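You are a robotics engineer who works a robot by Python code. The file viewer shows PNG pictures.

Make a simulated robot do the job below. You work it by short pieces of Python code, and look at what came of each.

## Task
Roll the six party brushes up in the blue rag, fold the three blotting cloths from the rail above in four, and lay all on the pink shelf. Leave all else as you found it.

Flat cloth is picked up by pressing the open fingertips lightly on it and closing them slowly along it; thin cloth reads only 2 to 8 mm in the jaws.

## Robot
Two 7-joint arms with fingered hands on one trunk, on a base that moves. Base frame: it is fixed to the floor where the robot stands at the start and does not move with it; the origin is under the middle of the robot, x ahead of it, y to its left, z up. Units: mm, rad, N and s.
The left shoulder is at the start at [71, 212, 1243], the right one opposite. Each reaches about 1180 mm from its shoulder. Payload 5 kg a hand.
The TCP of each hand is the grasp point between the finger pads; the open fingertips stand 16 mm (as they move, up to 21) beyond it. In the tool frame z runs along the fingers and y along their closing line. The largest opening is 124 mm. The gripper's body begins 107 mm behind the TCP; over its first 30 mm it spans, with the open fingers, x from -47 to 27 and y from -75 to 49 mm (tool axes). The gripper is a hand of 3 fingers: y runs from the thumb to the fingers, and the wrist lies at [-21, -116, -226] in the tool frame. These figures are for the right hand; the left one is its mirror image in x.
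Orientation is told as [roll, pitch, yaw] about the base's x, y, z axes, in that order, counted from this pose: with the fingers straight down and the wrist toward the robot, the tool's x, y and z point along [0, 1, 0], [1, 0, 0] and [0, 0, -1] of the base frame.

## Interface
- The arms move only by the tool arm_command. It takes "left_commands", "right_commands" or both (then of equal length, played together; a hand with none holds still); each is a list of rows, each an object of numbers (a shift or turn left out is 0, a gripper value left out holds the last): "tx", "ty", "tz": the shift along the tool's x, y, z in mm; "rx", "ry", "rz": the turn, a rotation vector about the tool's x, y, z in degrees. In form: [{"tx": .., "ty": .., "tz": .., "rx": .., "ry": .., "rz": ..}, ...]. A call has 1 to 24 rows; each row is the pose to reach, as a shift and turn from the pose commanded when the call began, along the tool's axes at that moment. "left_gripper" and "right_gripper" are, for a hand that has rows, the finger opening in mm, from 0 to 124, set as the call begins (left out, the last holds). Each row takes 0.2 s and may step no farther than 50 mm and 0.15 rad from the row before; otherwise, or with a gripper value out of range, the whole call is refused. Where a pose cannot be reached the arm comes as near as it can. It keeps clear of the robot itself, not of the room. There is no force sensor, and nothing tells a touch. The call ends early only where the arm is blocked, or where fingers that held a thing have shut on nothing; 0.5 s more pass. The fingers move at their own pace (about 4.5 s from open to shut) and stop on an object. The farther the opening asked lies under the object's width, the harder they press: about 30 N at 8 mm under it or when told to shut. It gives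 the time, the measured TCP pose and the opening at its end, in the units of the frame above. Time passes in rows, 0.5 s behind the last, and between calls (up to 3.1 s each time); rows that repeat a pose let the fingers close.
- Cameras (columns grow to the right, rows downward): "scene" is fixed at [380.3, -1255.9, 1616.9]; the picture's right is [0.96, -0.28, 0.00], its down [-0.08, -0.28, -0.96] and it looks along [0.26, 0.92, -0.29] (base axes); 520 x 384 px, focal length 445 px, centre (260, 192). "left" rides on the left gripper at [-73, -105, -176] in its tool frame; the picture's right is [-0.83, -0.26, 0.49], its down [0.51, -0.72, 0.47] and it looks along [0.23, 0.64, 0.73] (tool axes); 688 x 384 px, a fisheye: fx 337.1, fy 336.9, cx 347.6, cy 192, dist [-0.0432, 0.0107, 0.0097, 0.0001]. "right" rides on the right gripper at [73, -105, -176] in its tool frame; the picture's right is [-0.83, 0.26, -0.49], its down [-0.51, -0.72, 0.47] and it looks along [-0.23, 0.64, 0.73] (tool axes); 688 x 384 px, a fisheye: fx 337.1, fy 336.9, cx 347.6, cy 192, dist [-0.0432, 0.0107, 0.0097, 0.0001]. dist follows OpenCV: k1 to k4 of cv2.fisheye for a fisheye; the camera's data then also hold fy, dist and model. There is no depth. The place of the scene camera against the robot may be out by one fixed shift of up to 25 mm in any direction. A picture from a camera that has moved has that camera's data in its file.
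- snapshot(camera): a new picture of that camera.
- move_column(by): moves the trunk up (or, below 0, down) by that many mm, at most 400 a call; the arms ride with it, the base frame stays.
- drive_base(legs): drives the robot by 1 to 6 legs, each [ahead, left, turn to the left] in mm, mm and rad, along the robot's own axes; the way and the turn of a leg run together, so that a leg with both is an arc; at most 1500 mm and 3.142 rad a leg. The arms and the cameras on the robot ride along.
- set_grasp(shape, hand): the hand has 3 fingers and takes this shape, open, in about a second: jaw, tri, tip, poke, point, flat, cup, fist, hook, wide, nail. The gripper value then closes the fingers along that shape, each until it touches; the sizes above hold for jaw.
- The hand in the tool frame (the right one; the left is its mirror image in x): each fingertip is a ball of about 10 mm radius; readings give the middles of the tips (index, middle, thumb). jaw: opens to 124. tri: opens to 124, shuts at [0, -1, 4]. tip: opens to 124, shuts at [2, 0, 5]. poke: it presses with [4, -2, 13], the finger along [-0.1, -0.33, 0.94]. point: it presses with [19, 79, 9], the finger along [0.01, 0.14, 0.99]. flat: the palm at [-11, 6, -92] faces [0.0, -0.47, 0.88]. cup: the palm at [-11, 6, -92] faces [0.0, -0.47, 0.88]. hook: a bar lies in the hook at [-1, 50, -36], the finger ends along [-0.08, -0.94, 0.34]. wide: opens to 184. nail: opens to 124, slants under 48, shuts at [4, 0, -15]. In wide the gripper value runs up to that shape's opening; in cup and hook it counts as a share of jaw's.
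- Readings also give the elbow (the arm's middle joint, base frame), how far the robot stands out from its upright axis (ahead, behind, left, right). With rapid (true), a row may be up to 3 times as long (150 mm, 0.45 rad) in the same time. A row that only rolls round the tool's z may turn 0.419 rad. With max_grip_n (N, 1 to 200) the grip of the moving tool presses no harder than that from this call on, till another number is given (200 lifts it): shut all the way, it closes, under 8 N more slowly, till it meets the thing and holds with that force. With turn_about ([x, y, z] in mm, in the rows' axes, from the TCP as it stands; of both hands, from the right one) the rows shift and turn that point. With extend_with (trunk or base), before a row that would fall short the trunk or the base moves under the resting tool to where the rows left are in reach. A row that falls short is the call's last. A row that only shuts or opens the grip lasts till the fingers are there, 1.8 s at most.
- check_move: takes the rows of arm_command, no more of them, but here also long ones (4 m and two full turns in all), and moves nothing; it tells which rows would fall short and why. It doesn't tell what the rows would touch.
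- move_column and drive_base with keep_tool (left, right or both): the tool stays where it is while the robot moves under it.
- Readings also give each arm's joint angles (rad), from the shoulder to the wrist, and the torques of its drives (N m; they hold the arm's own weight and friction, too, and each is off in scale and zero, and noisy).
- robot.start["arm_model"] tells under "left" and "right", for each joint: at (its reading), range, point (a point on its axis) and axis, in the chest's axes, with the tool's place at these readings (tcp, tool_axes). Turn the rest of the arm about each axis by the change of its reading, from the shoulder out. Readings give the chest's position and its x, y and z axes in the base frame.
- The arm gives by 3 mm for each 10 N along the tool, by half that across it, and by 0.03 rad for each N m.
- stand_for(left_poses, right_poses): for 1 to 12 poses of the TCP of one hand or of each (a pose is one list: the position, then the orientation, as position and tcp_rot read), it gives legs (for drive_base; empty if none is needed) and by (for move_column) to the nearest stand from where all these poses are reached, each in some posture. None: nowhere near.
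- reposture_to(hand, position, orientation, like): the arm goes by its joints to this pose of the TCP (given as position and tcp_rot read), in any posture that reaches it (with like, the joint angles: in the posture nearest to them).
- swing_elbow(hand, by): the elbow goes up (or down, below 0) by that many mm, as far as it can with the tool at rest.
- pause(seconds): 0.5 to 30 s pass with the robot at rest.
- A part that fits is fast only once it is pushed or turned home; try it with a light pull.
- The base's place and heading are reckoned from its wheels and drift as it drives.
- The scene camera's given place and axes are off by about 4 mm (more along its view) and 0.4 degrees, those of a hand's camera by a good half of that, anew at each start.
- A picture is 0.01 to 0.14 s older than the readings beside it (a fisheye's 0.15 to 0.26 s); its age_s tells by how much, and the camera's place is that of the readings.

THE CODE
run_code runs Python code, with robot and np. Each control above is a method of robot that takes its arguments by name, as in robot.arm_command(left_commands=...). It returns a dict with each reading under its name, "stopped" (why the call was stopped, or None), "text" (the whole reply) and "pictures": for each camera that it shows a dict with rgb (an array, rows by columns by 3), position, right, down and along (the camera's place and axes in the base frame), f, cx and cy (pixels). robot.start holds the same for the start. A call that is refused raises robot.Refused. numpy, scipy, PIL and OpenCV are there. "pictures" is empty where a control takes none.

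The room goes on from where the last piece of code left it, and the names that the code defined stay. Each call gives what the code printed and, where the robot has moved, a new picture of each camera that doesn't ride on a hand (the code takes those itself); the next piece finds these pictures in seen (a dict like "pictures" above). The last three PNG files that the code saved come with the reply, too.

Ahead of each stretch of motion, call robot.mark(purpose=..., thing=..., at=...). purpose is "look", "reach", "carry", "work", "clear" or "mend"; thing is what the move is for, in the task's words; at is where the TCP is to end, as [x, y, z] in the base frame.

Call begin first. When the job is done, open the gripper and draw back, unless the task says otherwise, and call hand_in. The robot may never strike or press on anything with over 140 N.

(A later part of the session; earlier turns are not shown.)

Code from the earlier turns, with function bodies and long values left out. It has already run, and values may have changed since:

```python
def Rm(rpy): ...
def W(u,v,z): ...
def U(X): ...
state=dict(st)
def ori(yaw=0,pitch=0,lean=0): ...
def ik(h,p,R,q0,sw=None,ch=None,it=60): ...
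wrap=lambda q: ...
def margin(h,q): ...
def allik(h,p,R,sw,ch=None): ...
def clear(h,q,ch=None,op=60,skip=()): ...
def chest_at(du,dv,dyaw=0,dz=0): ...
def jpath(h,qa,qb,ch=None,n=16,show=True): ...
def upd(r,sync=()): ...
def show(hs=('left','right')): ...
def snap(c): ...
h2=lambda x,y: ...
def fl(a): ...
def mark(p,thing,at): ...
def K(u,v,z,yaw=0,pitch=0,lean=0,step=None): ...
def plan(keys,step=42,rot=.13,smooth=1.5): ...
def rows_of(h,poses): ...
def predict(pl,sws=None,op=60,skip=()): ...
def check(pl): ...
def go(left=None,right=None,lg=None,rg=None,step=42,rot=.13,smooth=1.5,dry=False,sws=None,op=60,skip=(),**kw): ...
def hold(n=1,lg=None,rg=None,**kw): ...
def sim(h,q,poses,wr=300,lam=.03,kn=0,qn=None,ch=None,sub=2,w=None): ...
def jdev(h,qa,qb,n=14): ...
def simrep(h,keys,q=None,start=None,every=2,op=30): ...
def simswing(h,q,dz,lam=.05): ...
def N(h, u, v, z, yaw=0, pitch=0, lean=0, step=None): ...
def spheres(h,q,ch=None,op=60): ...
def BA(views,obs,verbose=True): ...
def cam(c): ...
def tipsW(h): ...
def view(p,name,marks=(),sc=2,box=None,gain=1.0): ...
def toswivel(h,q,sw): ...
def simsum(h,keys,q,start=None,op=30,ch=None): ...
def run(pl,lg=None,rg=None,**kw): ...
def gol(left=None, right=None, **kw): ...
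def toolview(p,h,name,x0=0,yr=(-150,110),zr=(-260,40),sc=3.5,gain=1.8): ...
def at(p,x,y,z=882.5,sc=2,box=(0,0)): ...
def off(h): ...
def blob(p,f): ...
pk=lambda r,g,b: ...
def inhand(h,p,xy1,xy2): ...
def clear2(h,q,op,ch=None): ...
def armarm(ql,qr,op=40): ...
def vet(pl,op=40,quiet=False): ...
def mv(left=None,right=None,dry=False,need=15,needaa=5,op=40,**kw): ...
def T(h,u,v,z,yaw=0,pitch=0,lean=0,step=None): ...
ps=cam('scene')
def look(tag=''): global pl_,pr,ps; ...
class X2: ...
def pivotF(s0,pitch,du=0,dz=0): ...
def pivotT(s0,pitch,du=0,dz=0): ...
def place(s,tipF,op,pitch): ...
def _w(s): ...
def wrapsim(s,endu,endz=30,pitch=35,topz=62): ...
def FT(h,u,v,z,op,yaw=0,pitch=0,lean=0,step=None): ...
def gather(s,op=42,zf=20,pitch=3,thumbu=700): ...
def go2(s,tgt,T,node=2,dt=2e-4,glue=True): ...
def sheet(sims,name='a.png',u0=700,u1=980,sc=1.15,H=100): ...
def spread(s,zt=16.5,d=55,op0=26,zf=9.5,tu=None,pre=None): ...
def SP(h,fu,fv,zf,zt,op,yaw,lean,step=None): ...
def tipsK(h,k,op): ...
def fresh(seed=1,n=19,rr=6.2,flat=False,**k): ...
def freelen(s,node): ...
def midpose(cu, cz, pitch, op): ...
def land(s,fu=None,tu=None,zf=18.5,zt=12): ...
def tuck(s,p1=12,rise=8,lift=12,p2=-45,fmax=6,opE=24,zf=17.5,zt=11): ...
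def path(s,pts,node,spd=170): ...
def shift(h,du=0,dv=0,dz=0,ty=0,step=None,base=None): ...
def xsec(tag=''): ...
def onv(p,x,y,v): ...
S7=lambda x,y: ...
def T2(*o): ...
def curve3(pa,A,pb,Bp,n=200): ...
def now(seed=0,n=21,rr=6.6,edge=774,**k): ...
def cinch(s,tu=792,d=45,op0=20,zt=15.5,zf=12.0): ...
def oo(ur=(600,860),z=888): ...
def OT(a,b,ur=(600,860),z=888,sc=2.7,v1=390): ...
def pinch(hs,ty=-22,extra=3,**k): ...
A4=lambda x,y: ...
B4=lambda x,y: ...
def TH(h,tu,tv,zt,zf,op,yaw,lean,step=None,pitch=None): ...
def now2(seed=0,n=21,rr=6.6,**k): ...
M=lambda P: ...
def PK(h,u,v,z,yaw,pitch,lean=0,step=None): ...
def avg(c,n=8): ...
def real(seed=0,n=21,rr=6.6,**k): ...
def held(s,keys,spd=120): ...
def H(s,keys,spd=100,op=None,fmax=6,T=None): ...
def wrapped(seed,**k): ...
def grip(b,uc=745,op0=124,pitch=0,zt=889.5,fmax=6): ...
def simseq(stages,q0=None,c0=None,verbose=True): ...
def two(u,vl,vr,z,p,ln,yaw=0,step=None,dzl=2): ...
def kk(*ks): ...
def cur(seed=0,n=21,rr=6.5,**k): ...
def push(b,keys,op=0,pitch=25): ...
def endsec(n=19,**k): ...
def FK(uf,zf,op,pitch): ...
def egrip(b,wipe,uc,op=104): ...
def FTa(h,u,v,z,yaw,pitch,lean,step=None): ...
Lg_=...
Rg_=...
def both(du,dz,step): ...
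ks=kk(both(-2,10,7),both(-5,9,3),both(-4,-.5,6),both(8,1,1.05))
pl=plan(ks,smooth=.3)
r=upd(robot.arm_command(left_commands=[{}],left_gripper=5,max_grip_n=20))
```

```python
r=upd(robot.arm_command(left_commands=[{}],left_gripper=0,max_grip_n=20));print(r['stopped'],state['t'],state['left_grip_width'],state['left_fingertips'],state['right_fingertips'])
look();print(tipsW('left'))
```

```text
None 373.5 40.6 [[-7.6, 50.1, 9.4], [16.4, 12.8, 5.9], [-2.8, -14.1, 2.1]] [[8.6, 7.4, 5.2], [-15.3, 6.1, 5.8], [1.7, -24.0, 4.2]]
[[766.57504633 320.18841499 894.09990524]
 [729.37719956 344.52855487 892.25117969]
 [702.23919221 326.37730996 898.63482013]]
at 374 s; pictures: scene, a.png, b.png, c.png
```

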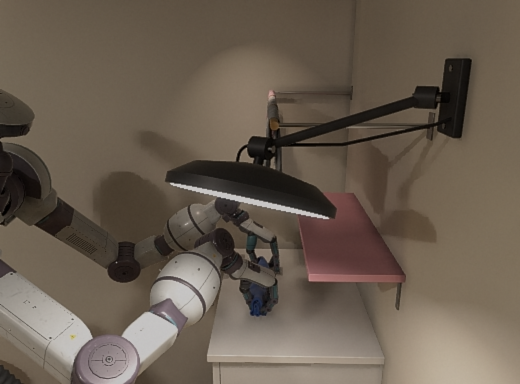

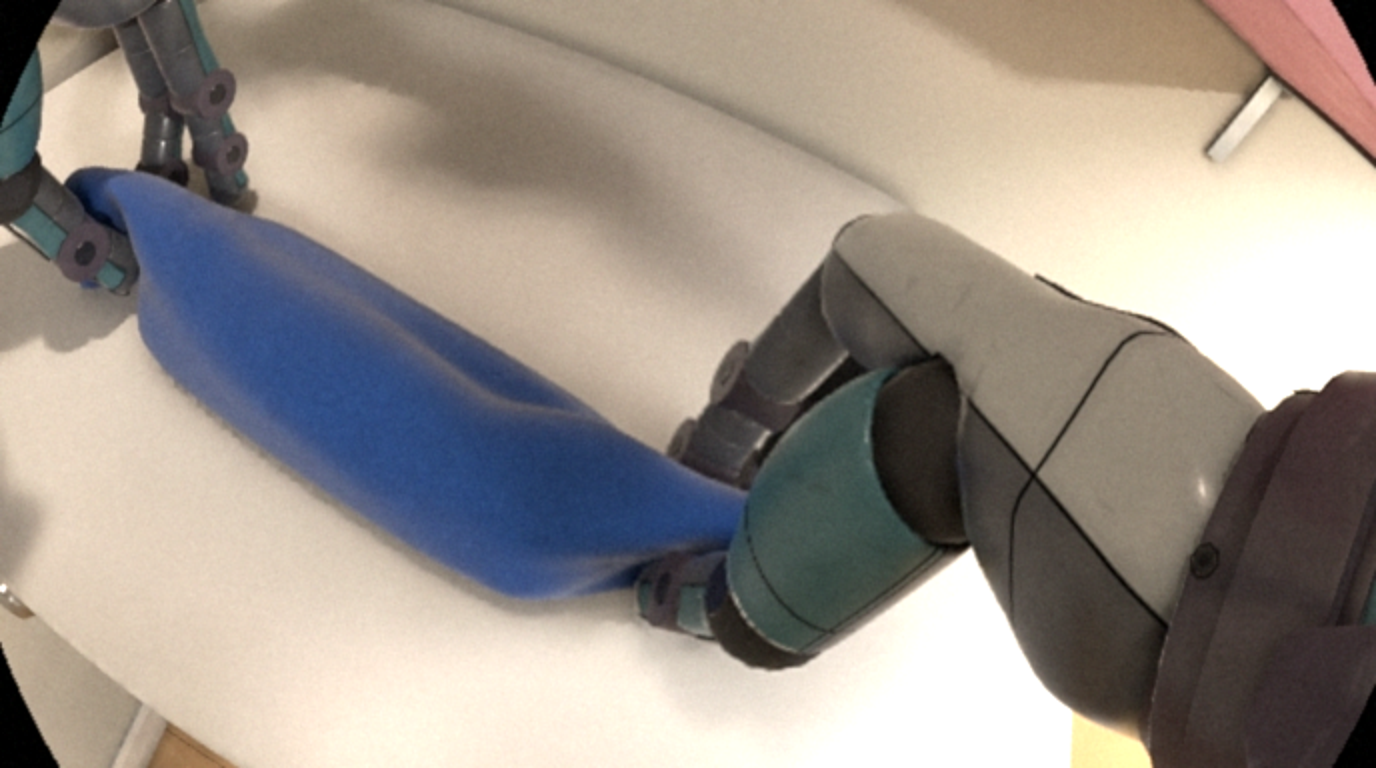

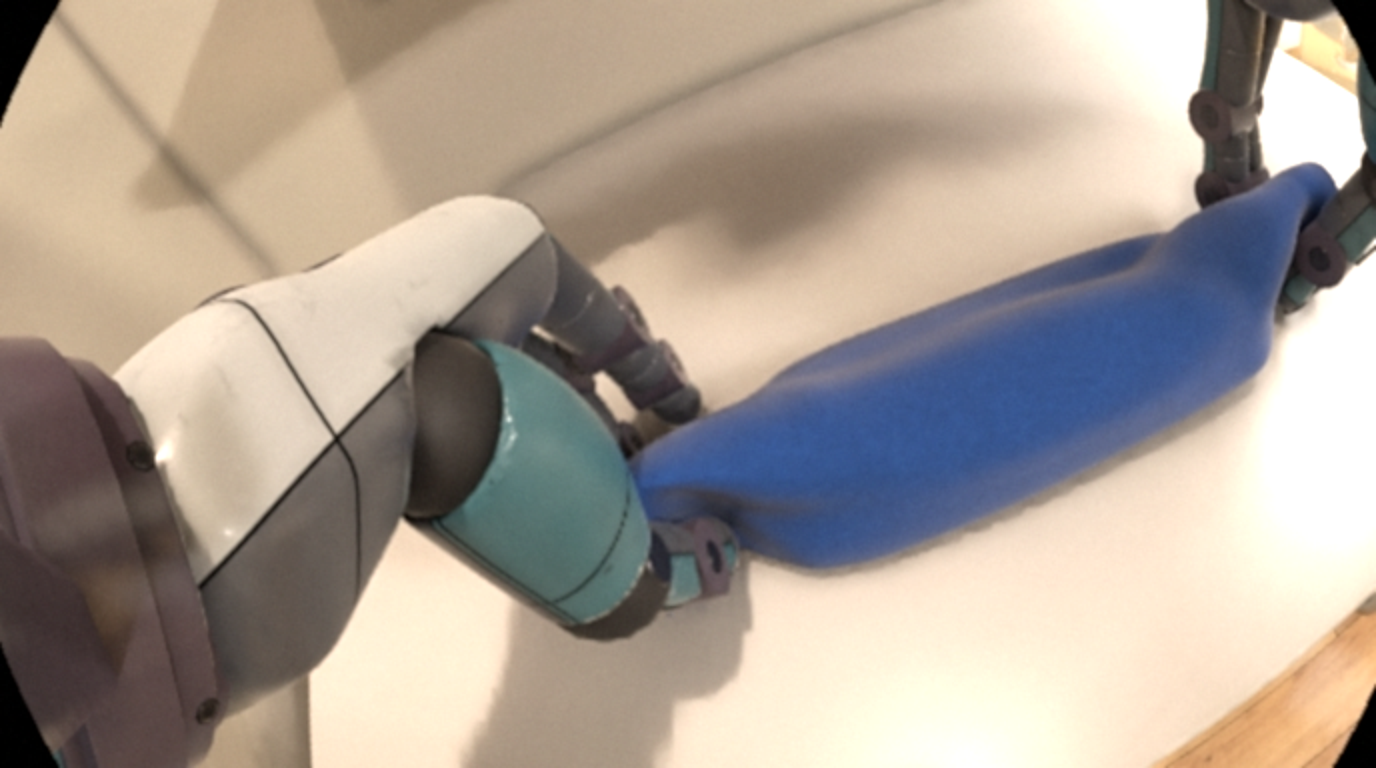

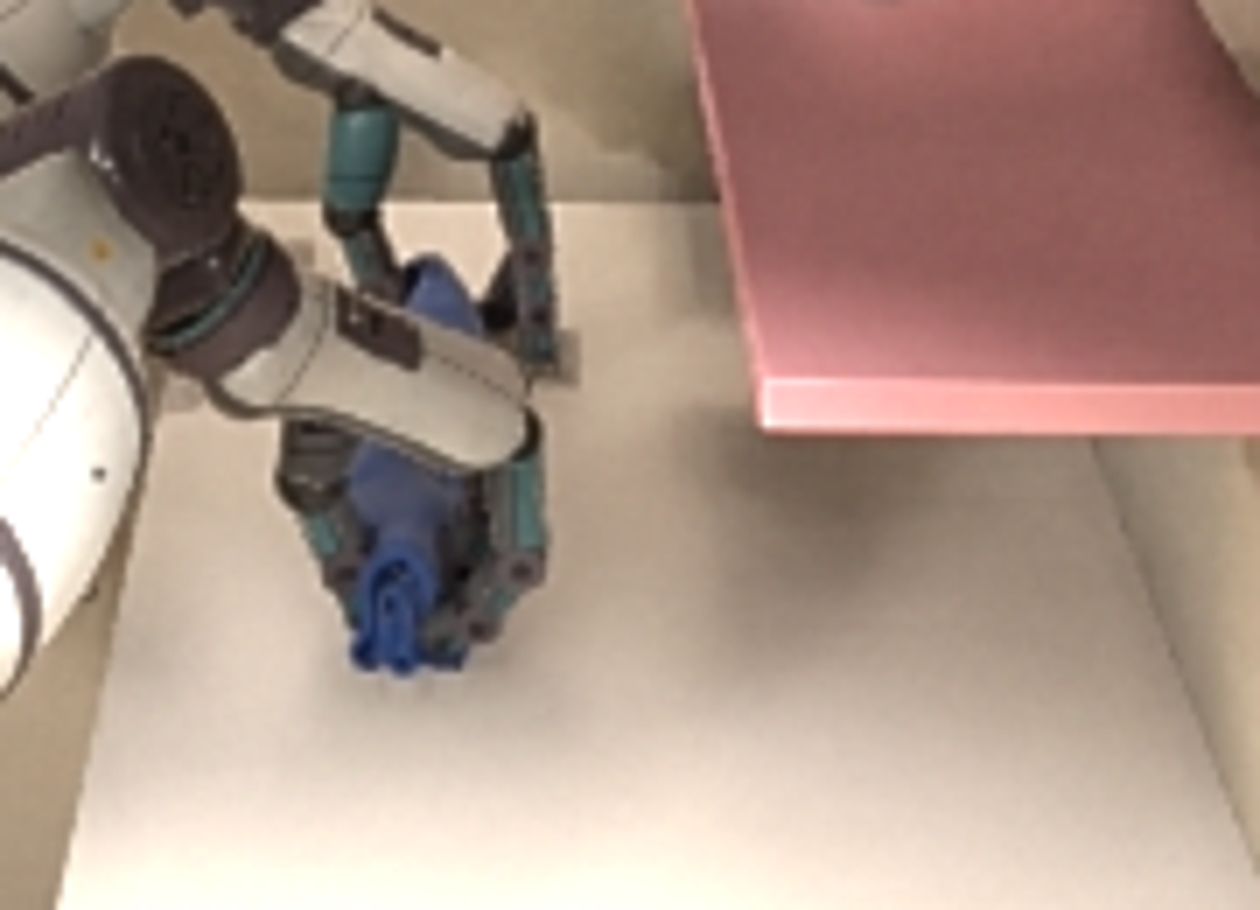

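```python
mark('carry','blue rag roll',(985,105,1168))
ks=kk(both(0,7,3.5),both(0,12,1.3),both(-2,38,9))
pl=plan(ks,smooth=.5);vet(pl,30)
run(pl,lg=0,rg=0,max_grip_n=20)
look();show();print(state['left_fingertips'],state['right_fingertips'])
```

```text
vet 10 rows {'left': ((90, 'palm', 'shelf', 9), 'marg', (0.44, 6), 'sw', 21, 'err', 0), 'right': ((92, 'palm', 'shelf', 9), 'marg', (0.52, 6), 'sw', 64, 'err', 0)} arms (114, 'cam', 'cam', 0)
left tcp [715.1 329.3 937.1] ypl [-0.2  1.5 10.2] w 40.5 q [ 1.1   0.34 -0.14  1.68  0.58 -1.57  0.14] sw 21 elb [229. 391. 900.] (90, 'palm', 'shelf')
right tcp [713.1  77.3 933.8] ypl [ 0.1  1.6 -9.9] w 3.4 q [ 1.51  0.55 -1.09  1.83  0.58 -1.48  1.29] sw 64 elb [ 441. -385. 1043.] (94, 'palm', 'shelf')
t 376.0 stopped None base [-78.3, -7.9, -0.133] chest [-25.7, -17.4, 1252.3] [-438.0, 126.0]
[[-7.6, 50.1, 9.4], [16.8, 13.2, 5.9], [-2.9, -12.0, 1.7]] [[7.7, 8.0, 5.8], [-15.3, 6.1, 5.8], [1.4, -22.8, 4.7]]
at 376 s; pictures: scene, a.png, b.png, c.png
```

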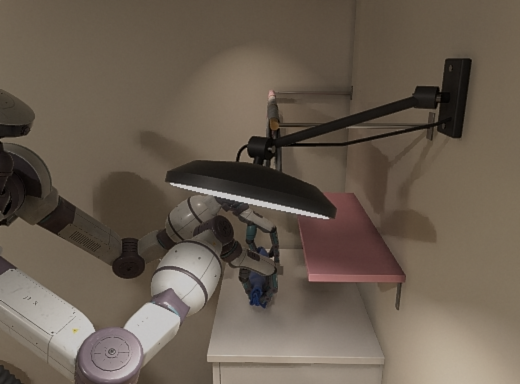

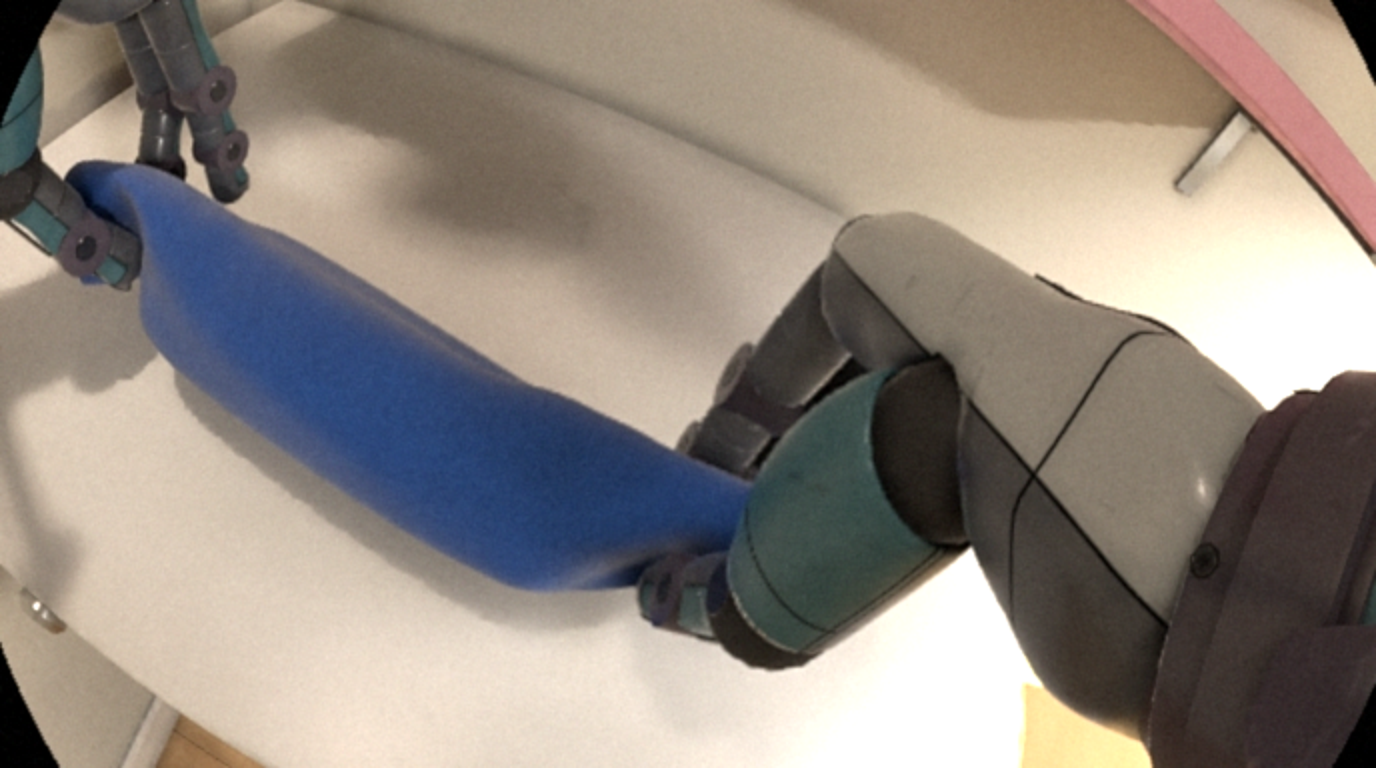

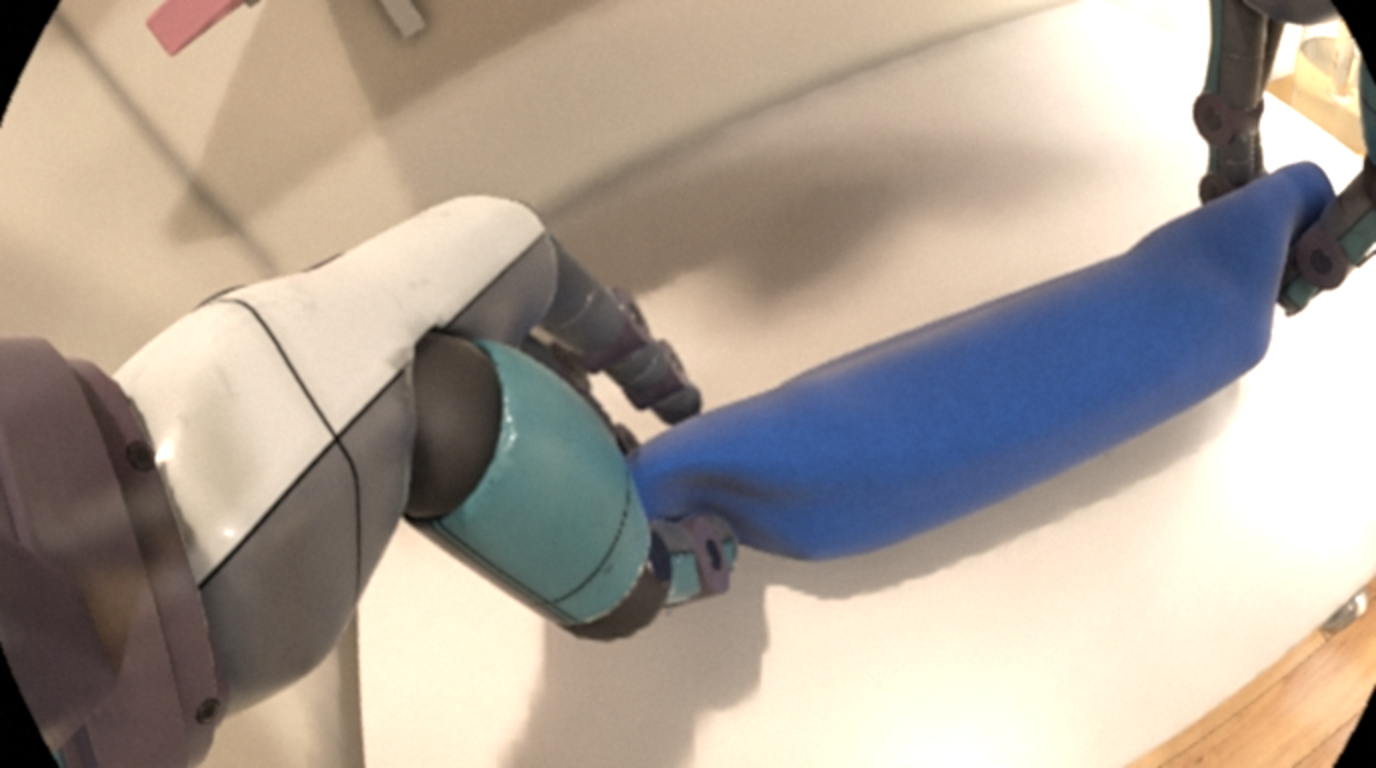

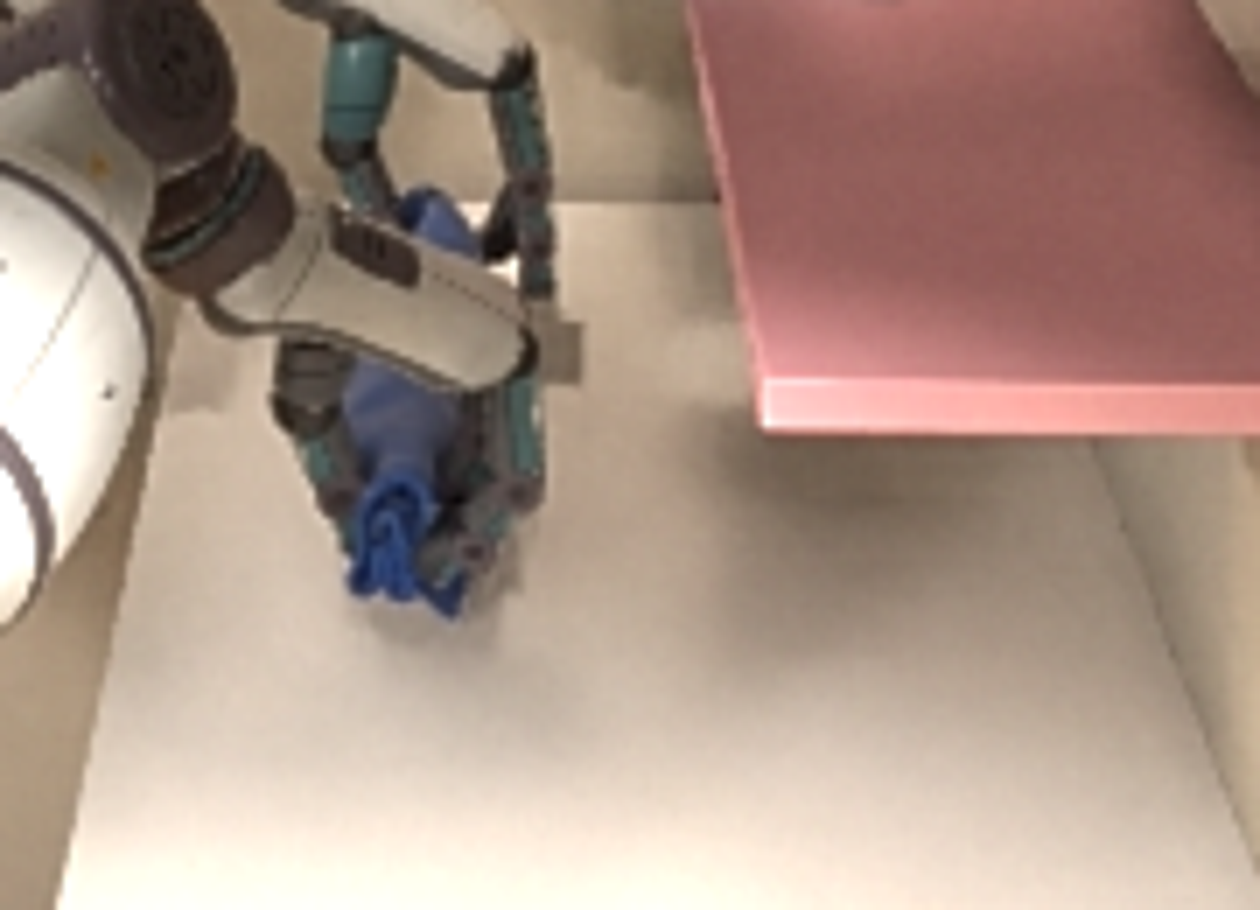

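```python
for ln,pt,pe in ((10,48,46),(20,45,40),(30,42,33),(40,40,24)):
    print('lean',ln,pt,pe)
    simseq([(kk(two(700,322,70,985,8,10+(ln-10)*.2,dzl=3),two(690,280,28,1100,28,10+(ln-10)*.6,dzl=3),two(730,240,-12,1205,pt,ln,dzl=3),two(880,231,-21,1198,pt,ln,dzl=3),two(955,231,-21,1178,pe+3,ln,dzl=3),two(990,231,-21,1165,pe,ln,dzl=3)),20,(0,0,0))])
pa=avg('scene',6);view(pa,'c.png',sc=6,box=(240,60,420,300),gain=2,marks=[(828,-204,1144),(1036,-204,1144),(828,414,1144),(1036,414,1144),(990,-55,1144),(990,265,1144),(748,-234,1335),(748,2,1335)])
```

```text
lean 10 48 46
   left 20 (-1, 'palm', 'rail', 12) marg (0.44, 6) sw 13 err 0 [ 1.46  0.09 -0.21  1.22  0.44 -0.73 -0.01]
   right 20 (2, 'palm', 'rail', 12) marg (0.31, 4) sw 68 err 0 [ 1.73  0.6  -1.1   1.46  0.09 -0.86  1.25]
   arms (113, 'cam', 'cam')
lean 20 45 40
   left 20 (0, 'palm', 'rail', 12) marg (0.44, 6) sw 9 err 0 [ 1.52  0.08 -0.13  1.11  0.66 -0.84 -0.13]
   right 20 (3, 'palm', 'rail', 12) marg (0.31, 4) sw 66 err 0 [ 1.72  0.62 -1.04  1.42  0.35 -0.74  1.14]
   arms (118, 'cam', 'cam')
lean 30 42 33
   left 20 (3, 'palm', 'rail', 11) marg (0.44, 6) sw 5 err 0 [ 1.6   0.07 -0.05  0.97  0.81 -0.96 -0.18]
   right 20 (3, 'wrist', 'rail', 16) marg (0.32, 4) sw 66 err 0 [ 1.74  0.64 -1.04  1.35  0.68 -0.64  1.02]
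   arms (121, 'cam', 'cam')
lean 40 40 24
   left 20 (-4, 'wrist', 'rail', 17) marg (0.44, 6) sw 1 err 0 [ 1.7   0.07 -0.    0.76  0.91 -1.07 -0.17]
   right 20 (7, 'cam', 'rail', 17) marg (0.32, 4) sw 68 err 0 [ 1.8   0.65 -1.09  1.25  1.08 -0.58  0.86]
   arms (125, 'cam', 'cam')
at 376 s; pictures: c.png
```

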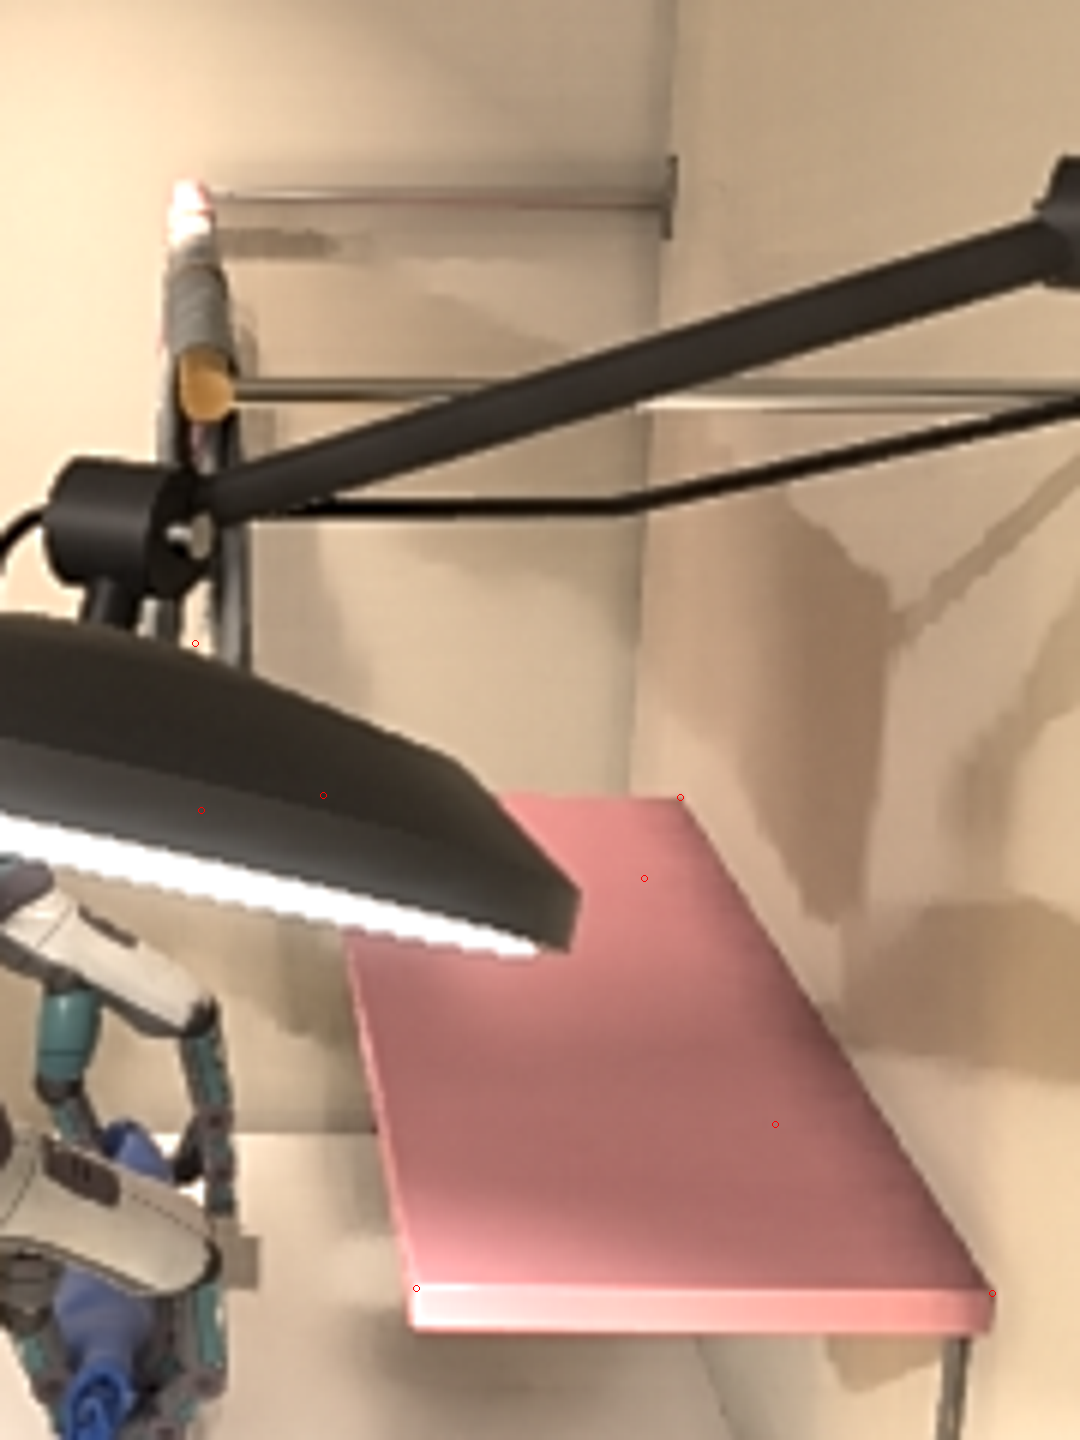

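```python
ks=kk(two(703,322,70,985,8,12,dzl=3,step=26),two(695,280,28,1100,28,17,dzl=3,step=38),two(725,240,-12,1190,45,22,dzl=3,step=36),two(765,232,-20,1203,48,22,dzl=3,step=22))
mark('carry','blue rag roll',(985,105,1168))
mv(**ks,op=30,smooth=1.5,rot=.11)
look();show();print(state['left_fingertips'],state['right_fingertips'])
```

```text
vet 12 rows {'left': ((10, 'palm', 'rail', 11), 'marg', (0.44, 6), 'sw', 8, 'err', 0), 'right': ((13, 'palm', 'rail', 11), 'marg', (0.31, 4), 'sw', 67, 'err', 0)} arms (116, 'cam', 'cam', 0)
Traceback (most recent call last):
  File "code229", line 3, in <module>
    mv(**ks,op=30,smooth=1.5,rot=.11)
    ~~^^^^^^^^^^^^^^^^^^^^^^^^^^^^^^^
  File "code61", line 34, in mv
    assert w>=need and aa>=needaa,'too close, not moved'
           ^^^^^^^^^^^^^^^^^^^^^^
AssertionError: too close, not moved
at 376 s; pictures: none, as the robot has not moved
```

```python
mv(**ks,op=30,smooth=1.5,rot=.11,need=8)
look();show();print(state['left_fingertips'],state['right_fingertips'])
```

```text
vet 12 rows {'left': ((10, 'palm', 'rail', 11), 'marg', (0.44, 6), 'sw', 8, 'err', 0), 'right': ((13, 'palm', 'rail', 11), 'marg', (0.31, 4), 'sw', 67, 'err', 0)} arms (116, 'cam', 'cam', 0)
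left tcp [ 765.5  232.  1206. ] ypl [-0.3 48.1 21.9] w 38.4 q [ 1.16  0.22 -0.06  1.9   0.66 -1.05  0.1 ] sw 12 elb [266. 342. 905.] (11, 'palm', 'rail')
right tcp [ 765.   -20.2 1203.2] ypl [  0.4  47.6 -21.7] w 0.0 q [ 1.55  0.85 -0.95  2.11  0.12 -1.06  1.37] sw 67 elb [ 392. -515. 1103.] (12, 'palm', 'rail')
t 379.1 stopped None base [-78.3, -7.9, -0.133] chest [-25.8, -17.2, 1252.6] [-438.0, 126.0]
[[-7.9, 49.0, 9.4], [16.0, 14.1, 6.0], [-5.2, -9.2, 0.5]] [[6.7, 9.5, 6.0], [-15.5, 6.9, 7.6], [2.0, -20.1, 4.4]]
at 379 s; pictures: scene, a.png, b.png, c.png
```

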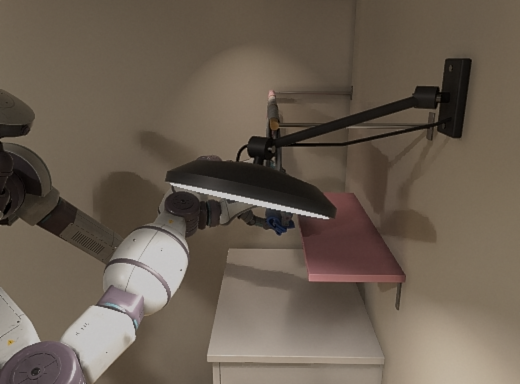

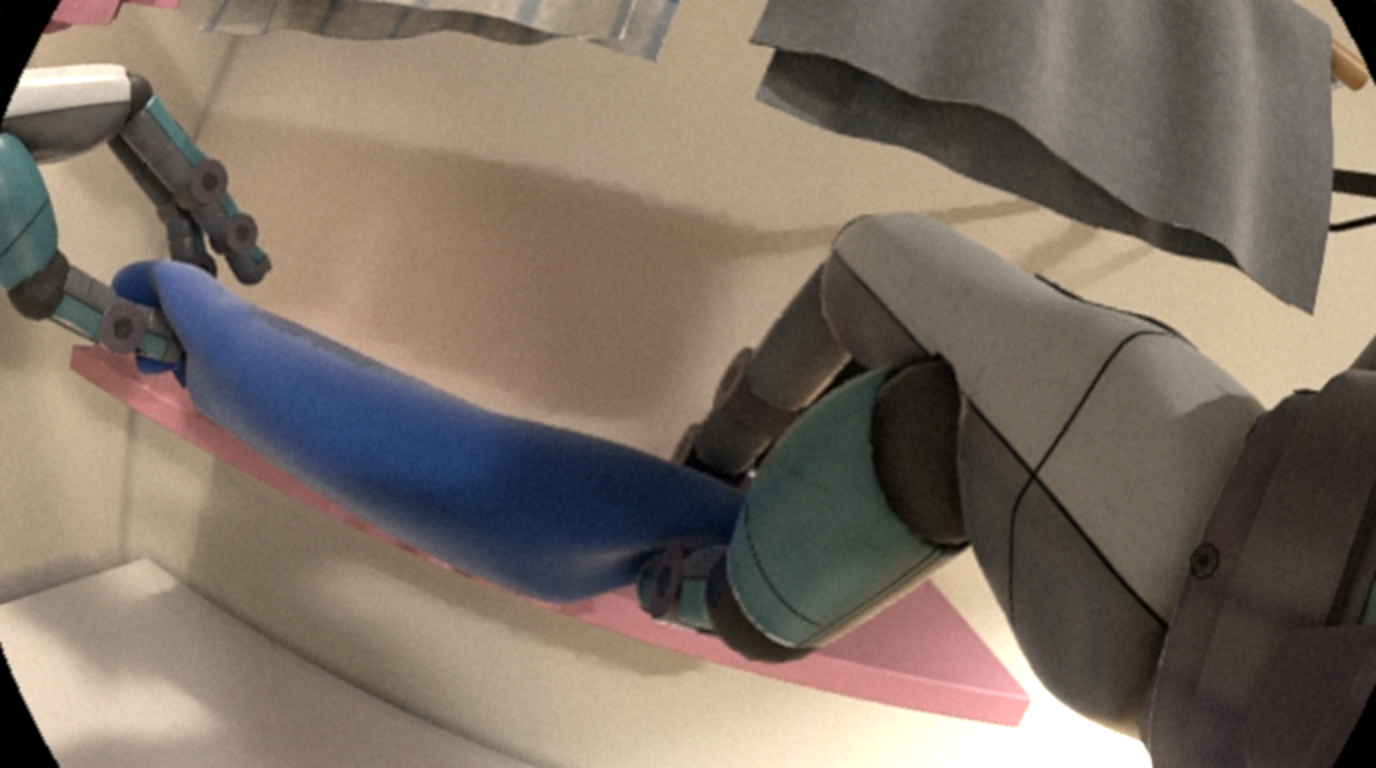

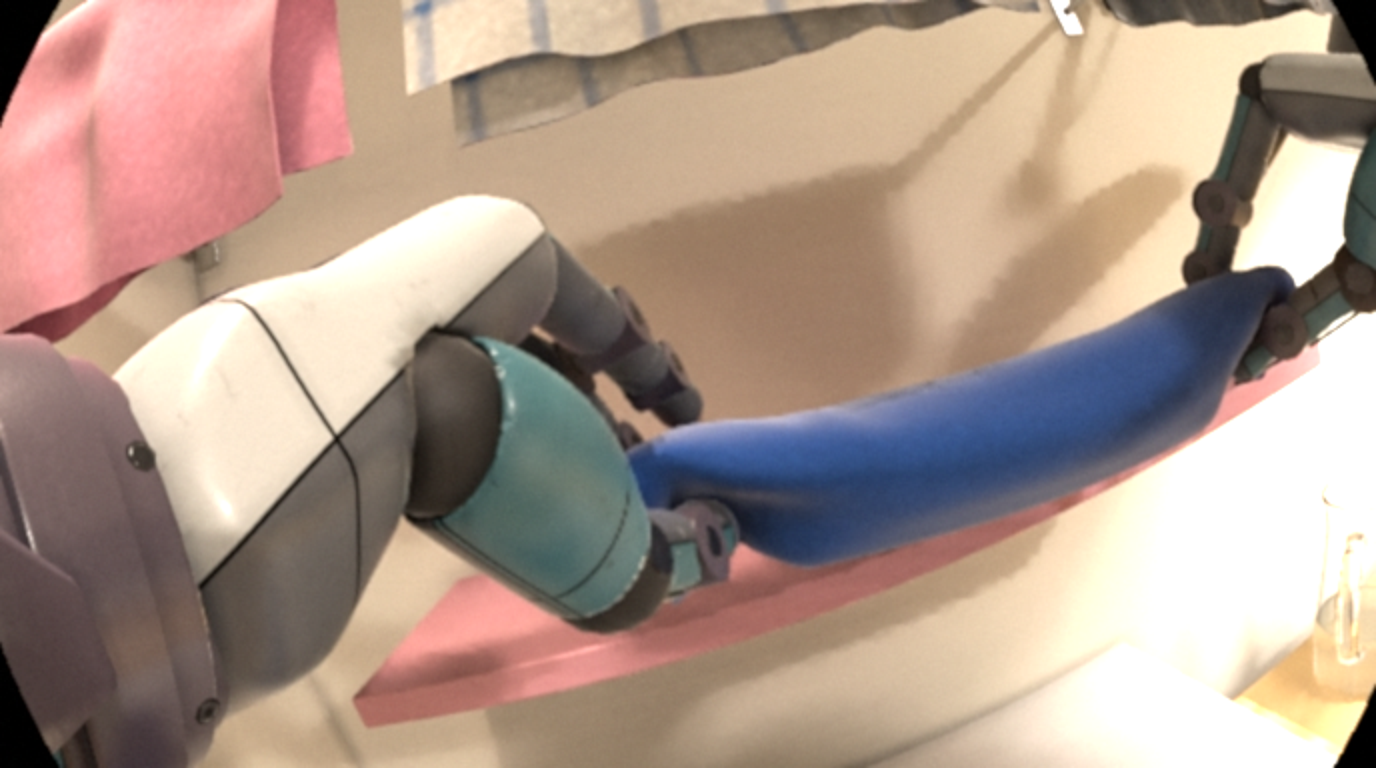

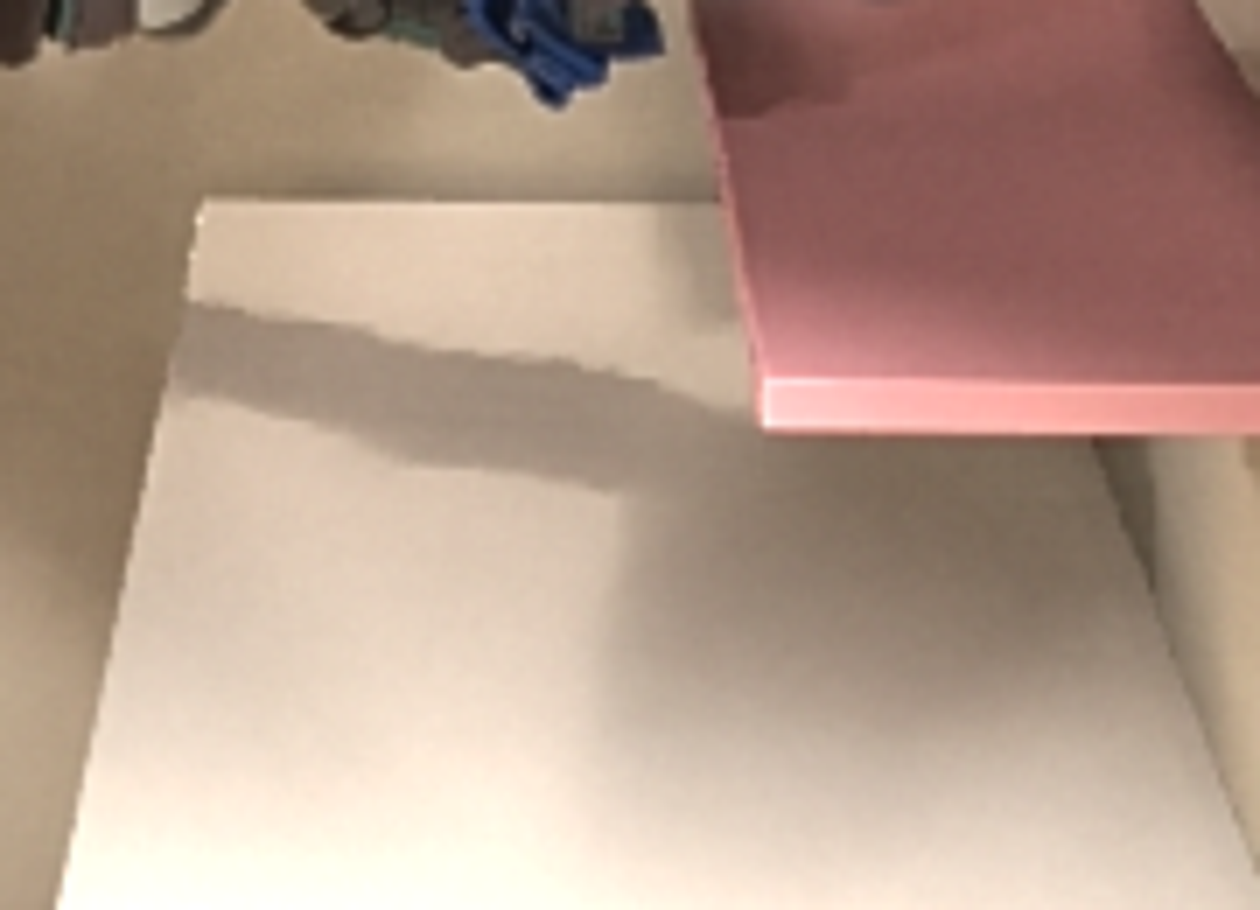

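```python
ks=kk(two(870,231,-20,1202,48,22,dzl=1,step=34),two(935,231,-20,1184,45,24,dzl=0,step=24),two(958,231,-20,1175,41,26,dzl=-1,step=12),two(975,231,-20,1172,39,28,dzl=-2,step=8))
mv(**ks,op=30,smooth=1.2,need=3)
look();show();print(state['left_fingertips'],state['right_fingertips'],tipsW('left'),tipsW('right'))
view(ps,'c.png',sc=9,box=(290,170,420,290),gain=1.8)
```

```text
vet 12 rows {'left': ((5, 'palm', 'rail', 0), 'marg', (0.53, 2), 'sw', 10, 'err', 0), 'right': ((7, 'palm', 'rail', 1), 'marg', (0.43, 4), 'sw', 67, 'err', 0)} arms (192, 'cam', 'cam', 0)
 off right [-0.9  0.   2.3]
left tcp [ 974.4  230.9 1171.3] ypl [ 0.1 39.1 28. ] w 38.1 q [ 1.54  0.24 -0.34  1.11  0.97 -0.77 -0.05] sw 23 elb [ 368.  357. 1051.] (26, 'thumb', 'shelf')
right tcp [ 974.1  -20.  1174.3] ypl [  0.   39.1 -27.7] w 0.0 q [ 1.71  0.67 -1.03  1.45  0.47 -0.63  1.15] sw 66 elb [ 452. -437. 1135.] (13, 'wrist', 'rail')
t 382.1 stopped None base [-78.3, -7.9, -0.133] chest [-26.8, -17.0, 1253.1] [-438.0, 126.0]
[[-7.9, 49.0, 9.4], [16.0, 14.1, 6.0], [-5.1, -9.0, 0.8]] [[6.7, 9.5, 6.0], [-14.7, 5.8, 7.1], [2.0, -20.1, 4.4]] [[1015.38578688  219.56861579 1198.62575606]
 [ 993.44722781  242.23570977 1170.24120962]
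 [ 966.3944439   226.01539963 1166.93841961]] [[ 982.8511229   -11.22842981 1178.58769279]
 [ 986.87460378  -29.66820517 1167.78740176]
 [ 960.37587185  -16.14115853 1159.31236693]]
at 382 s; pictures: scene, a.png, b.png, c.png
```

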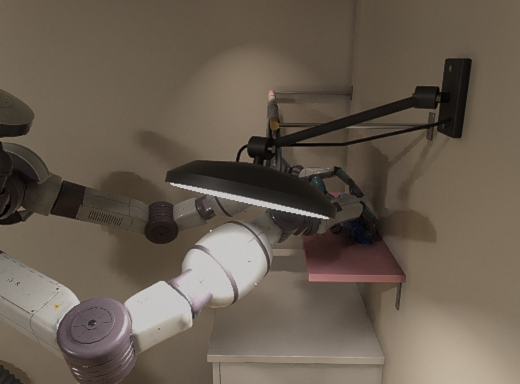

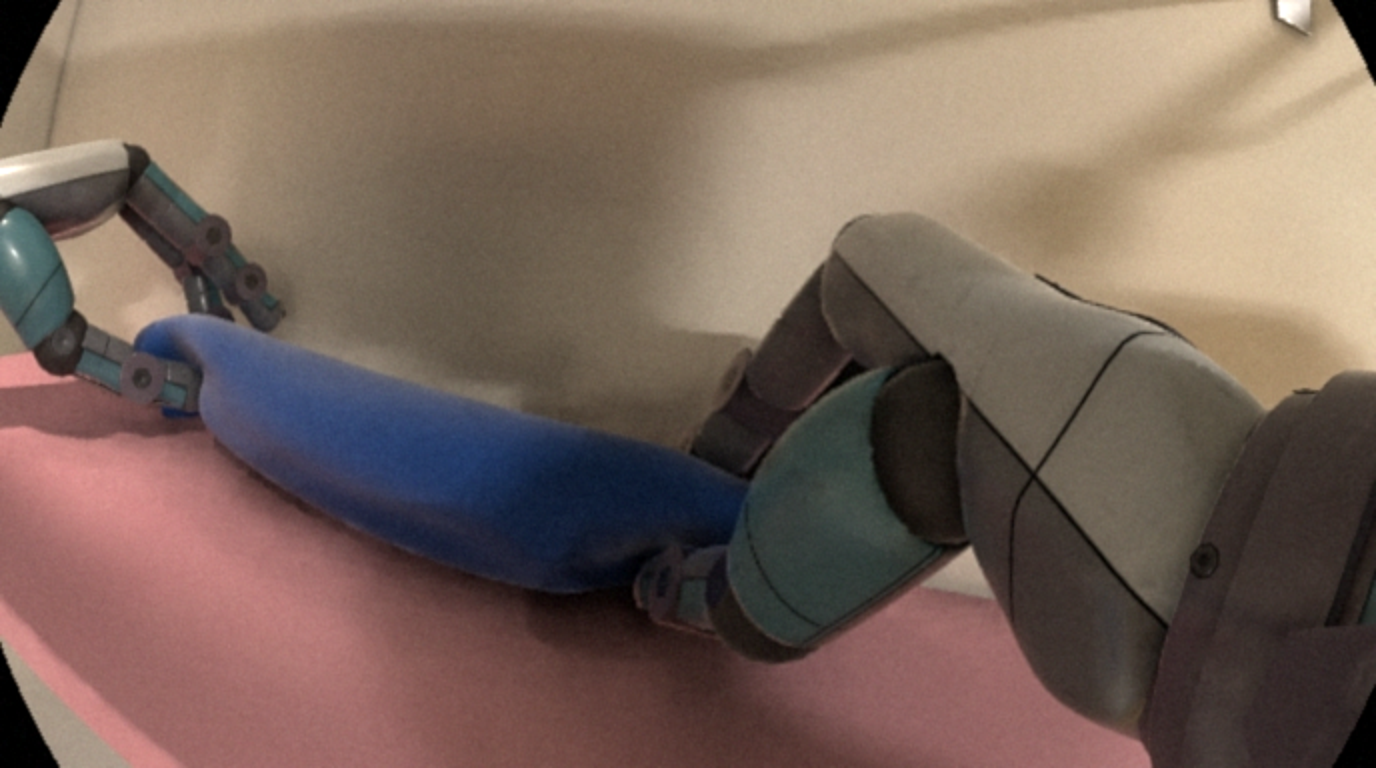

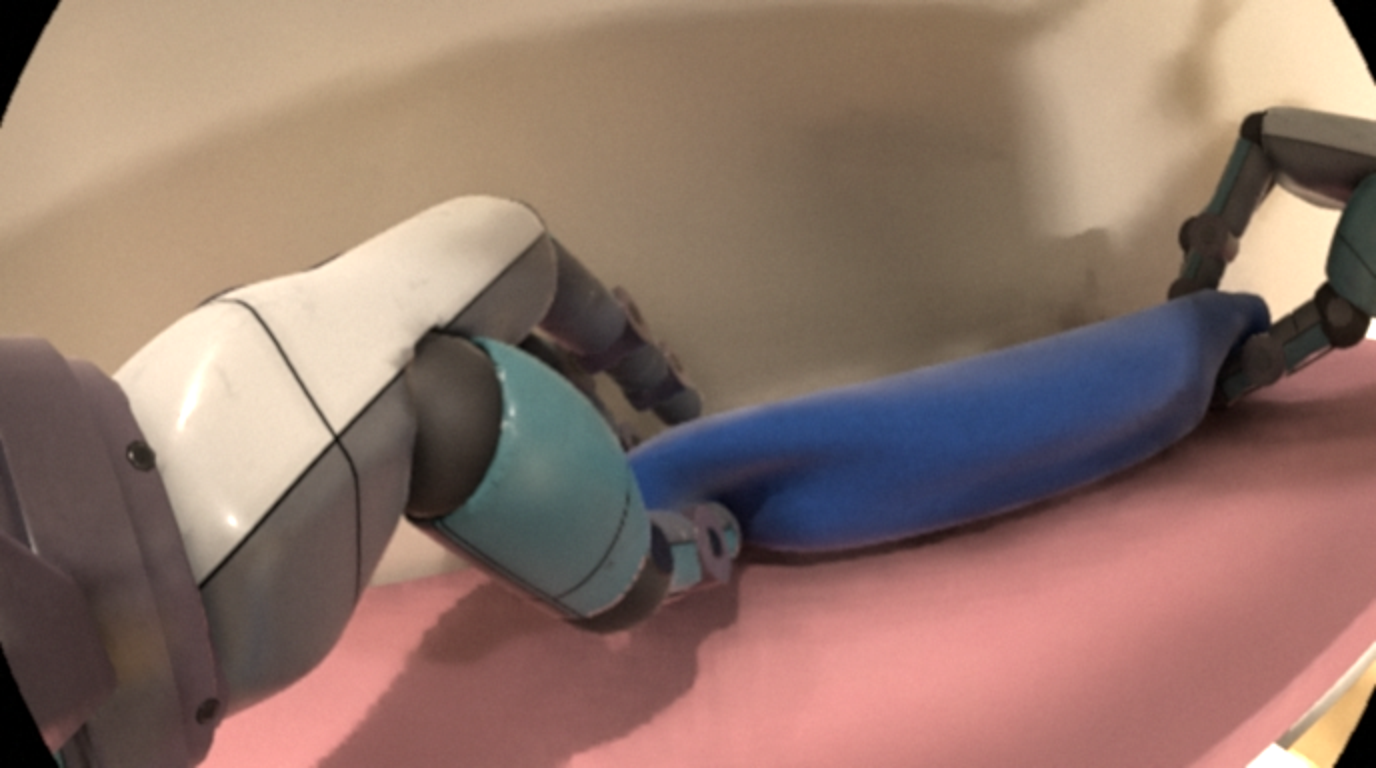

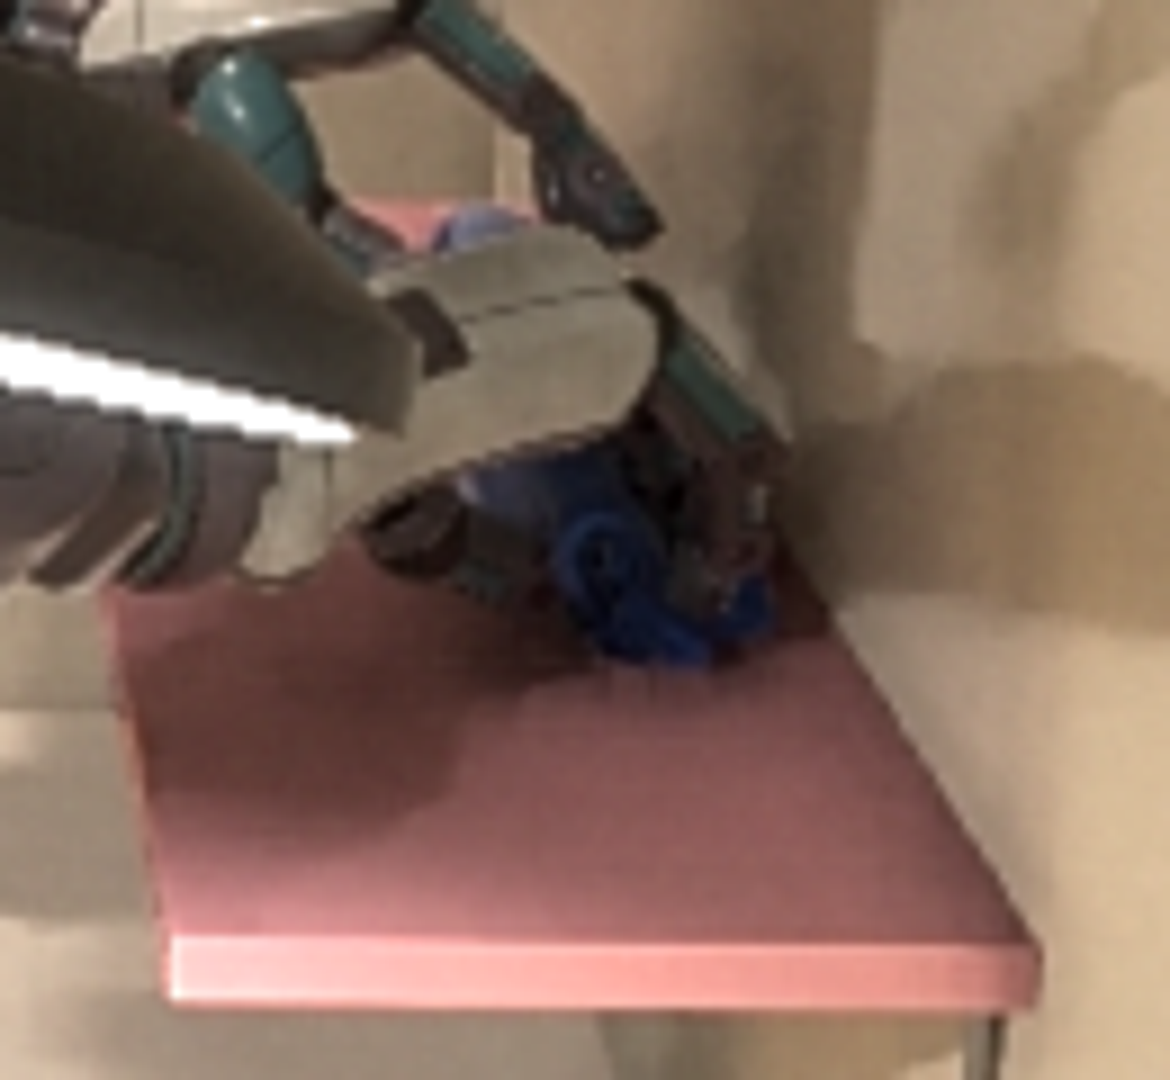

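```python
Lr=[K(979,231,1178,0,41,28,1.7),K(980,262,1184,0,44,26,10),K(972,305,1190,0,48,24,18)]
Rr=[K(987,-20,1180,0,41,-28,2.5),K(985,-52,1185,0,44,-26,10),K(972,-92,1190,0,48,-24,18)]
mark('clear','blue rag roll',(972,105,1190))
mv(left=Lr,right=Rr,op=38,smooth=1,need=3,lg=38,rg=38)
look();show();print(state['left_fingertips'],state['right_fingertips'])
view(avg('scene'),'c.png',sc=12,box=(320,180,410,260),gain=2.2)
```

```text
vet 13 rows {'left': ((25, 'thumb', 'shelf', 0), 'marg', (0.63, 2), 'sw', 23, 'err', 0), 'right': ((16, 'wrist', 'rail', 0), 'marg', (0.99, 4), 'sw', 66, 'err', 0)} arms (231, 'cam', 'cam', 0)
left tcp [ 972.4  305.4 1190.8] ypl [ 0.  47.8 24.1] w 38.0 q [ 1.51  0.3  -0.28  1.12  1.08 -0.67 -0.25] sw 23 elb [ 351.  386. 1044.] (32, 'wrist', 'rail')
right tcp [ 971.8  -91.9 1189.7] ypl [  0.   47.9 -24. ] w 39.0 q [ 1.64  0.78 -0.98  1.52  0.28 -0.56  1.2 ] sw 66 elb [ 423. -482. 1123.] (23, 'wrist', 'rail')
t 385.1 stopped None base [-78.3, -7.9, -0.133] chest [-25.9, -17.4, 1253.3] [-438.0, 126.0]
[[-8.8, 28.6, 5.2], [14.5, 29.0, 4.9], [0.7, -30.4, 3.6]] [[8.9, 29.2, 5.5], [-16.1, 29.7, 4.4], [-0.7, -30.4, 3.4]]
at 385 s; pictures: scene, a.png, b.png, c.png
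```

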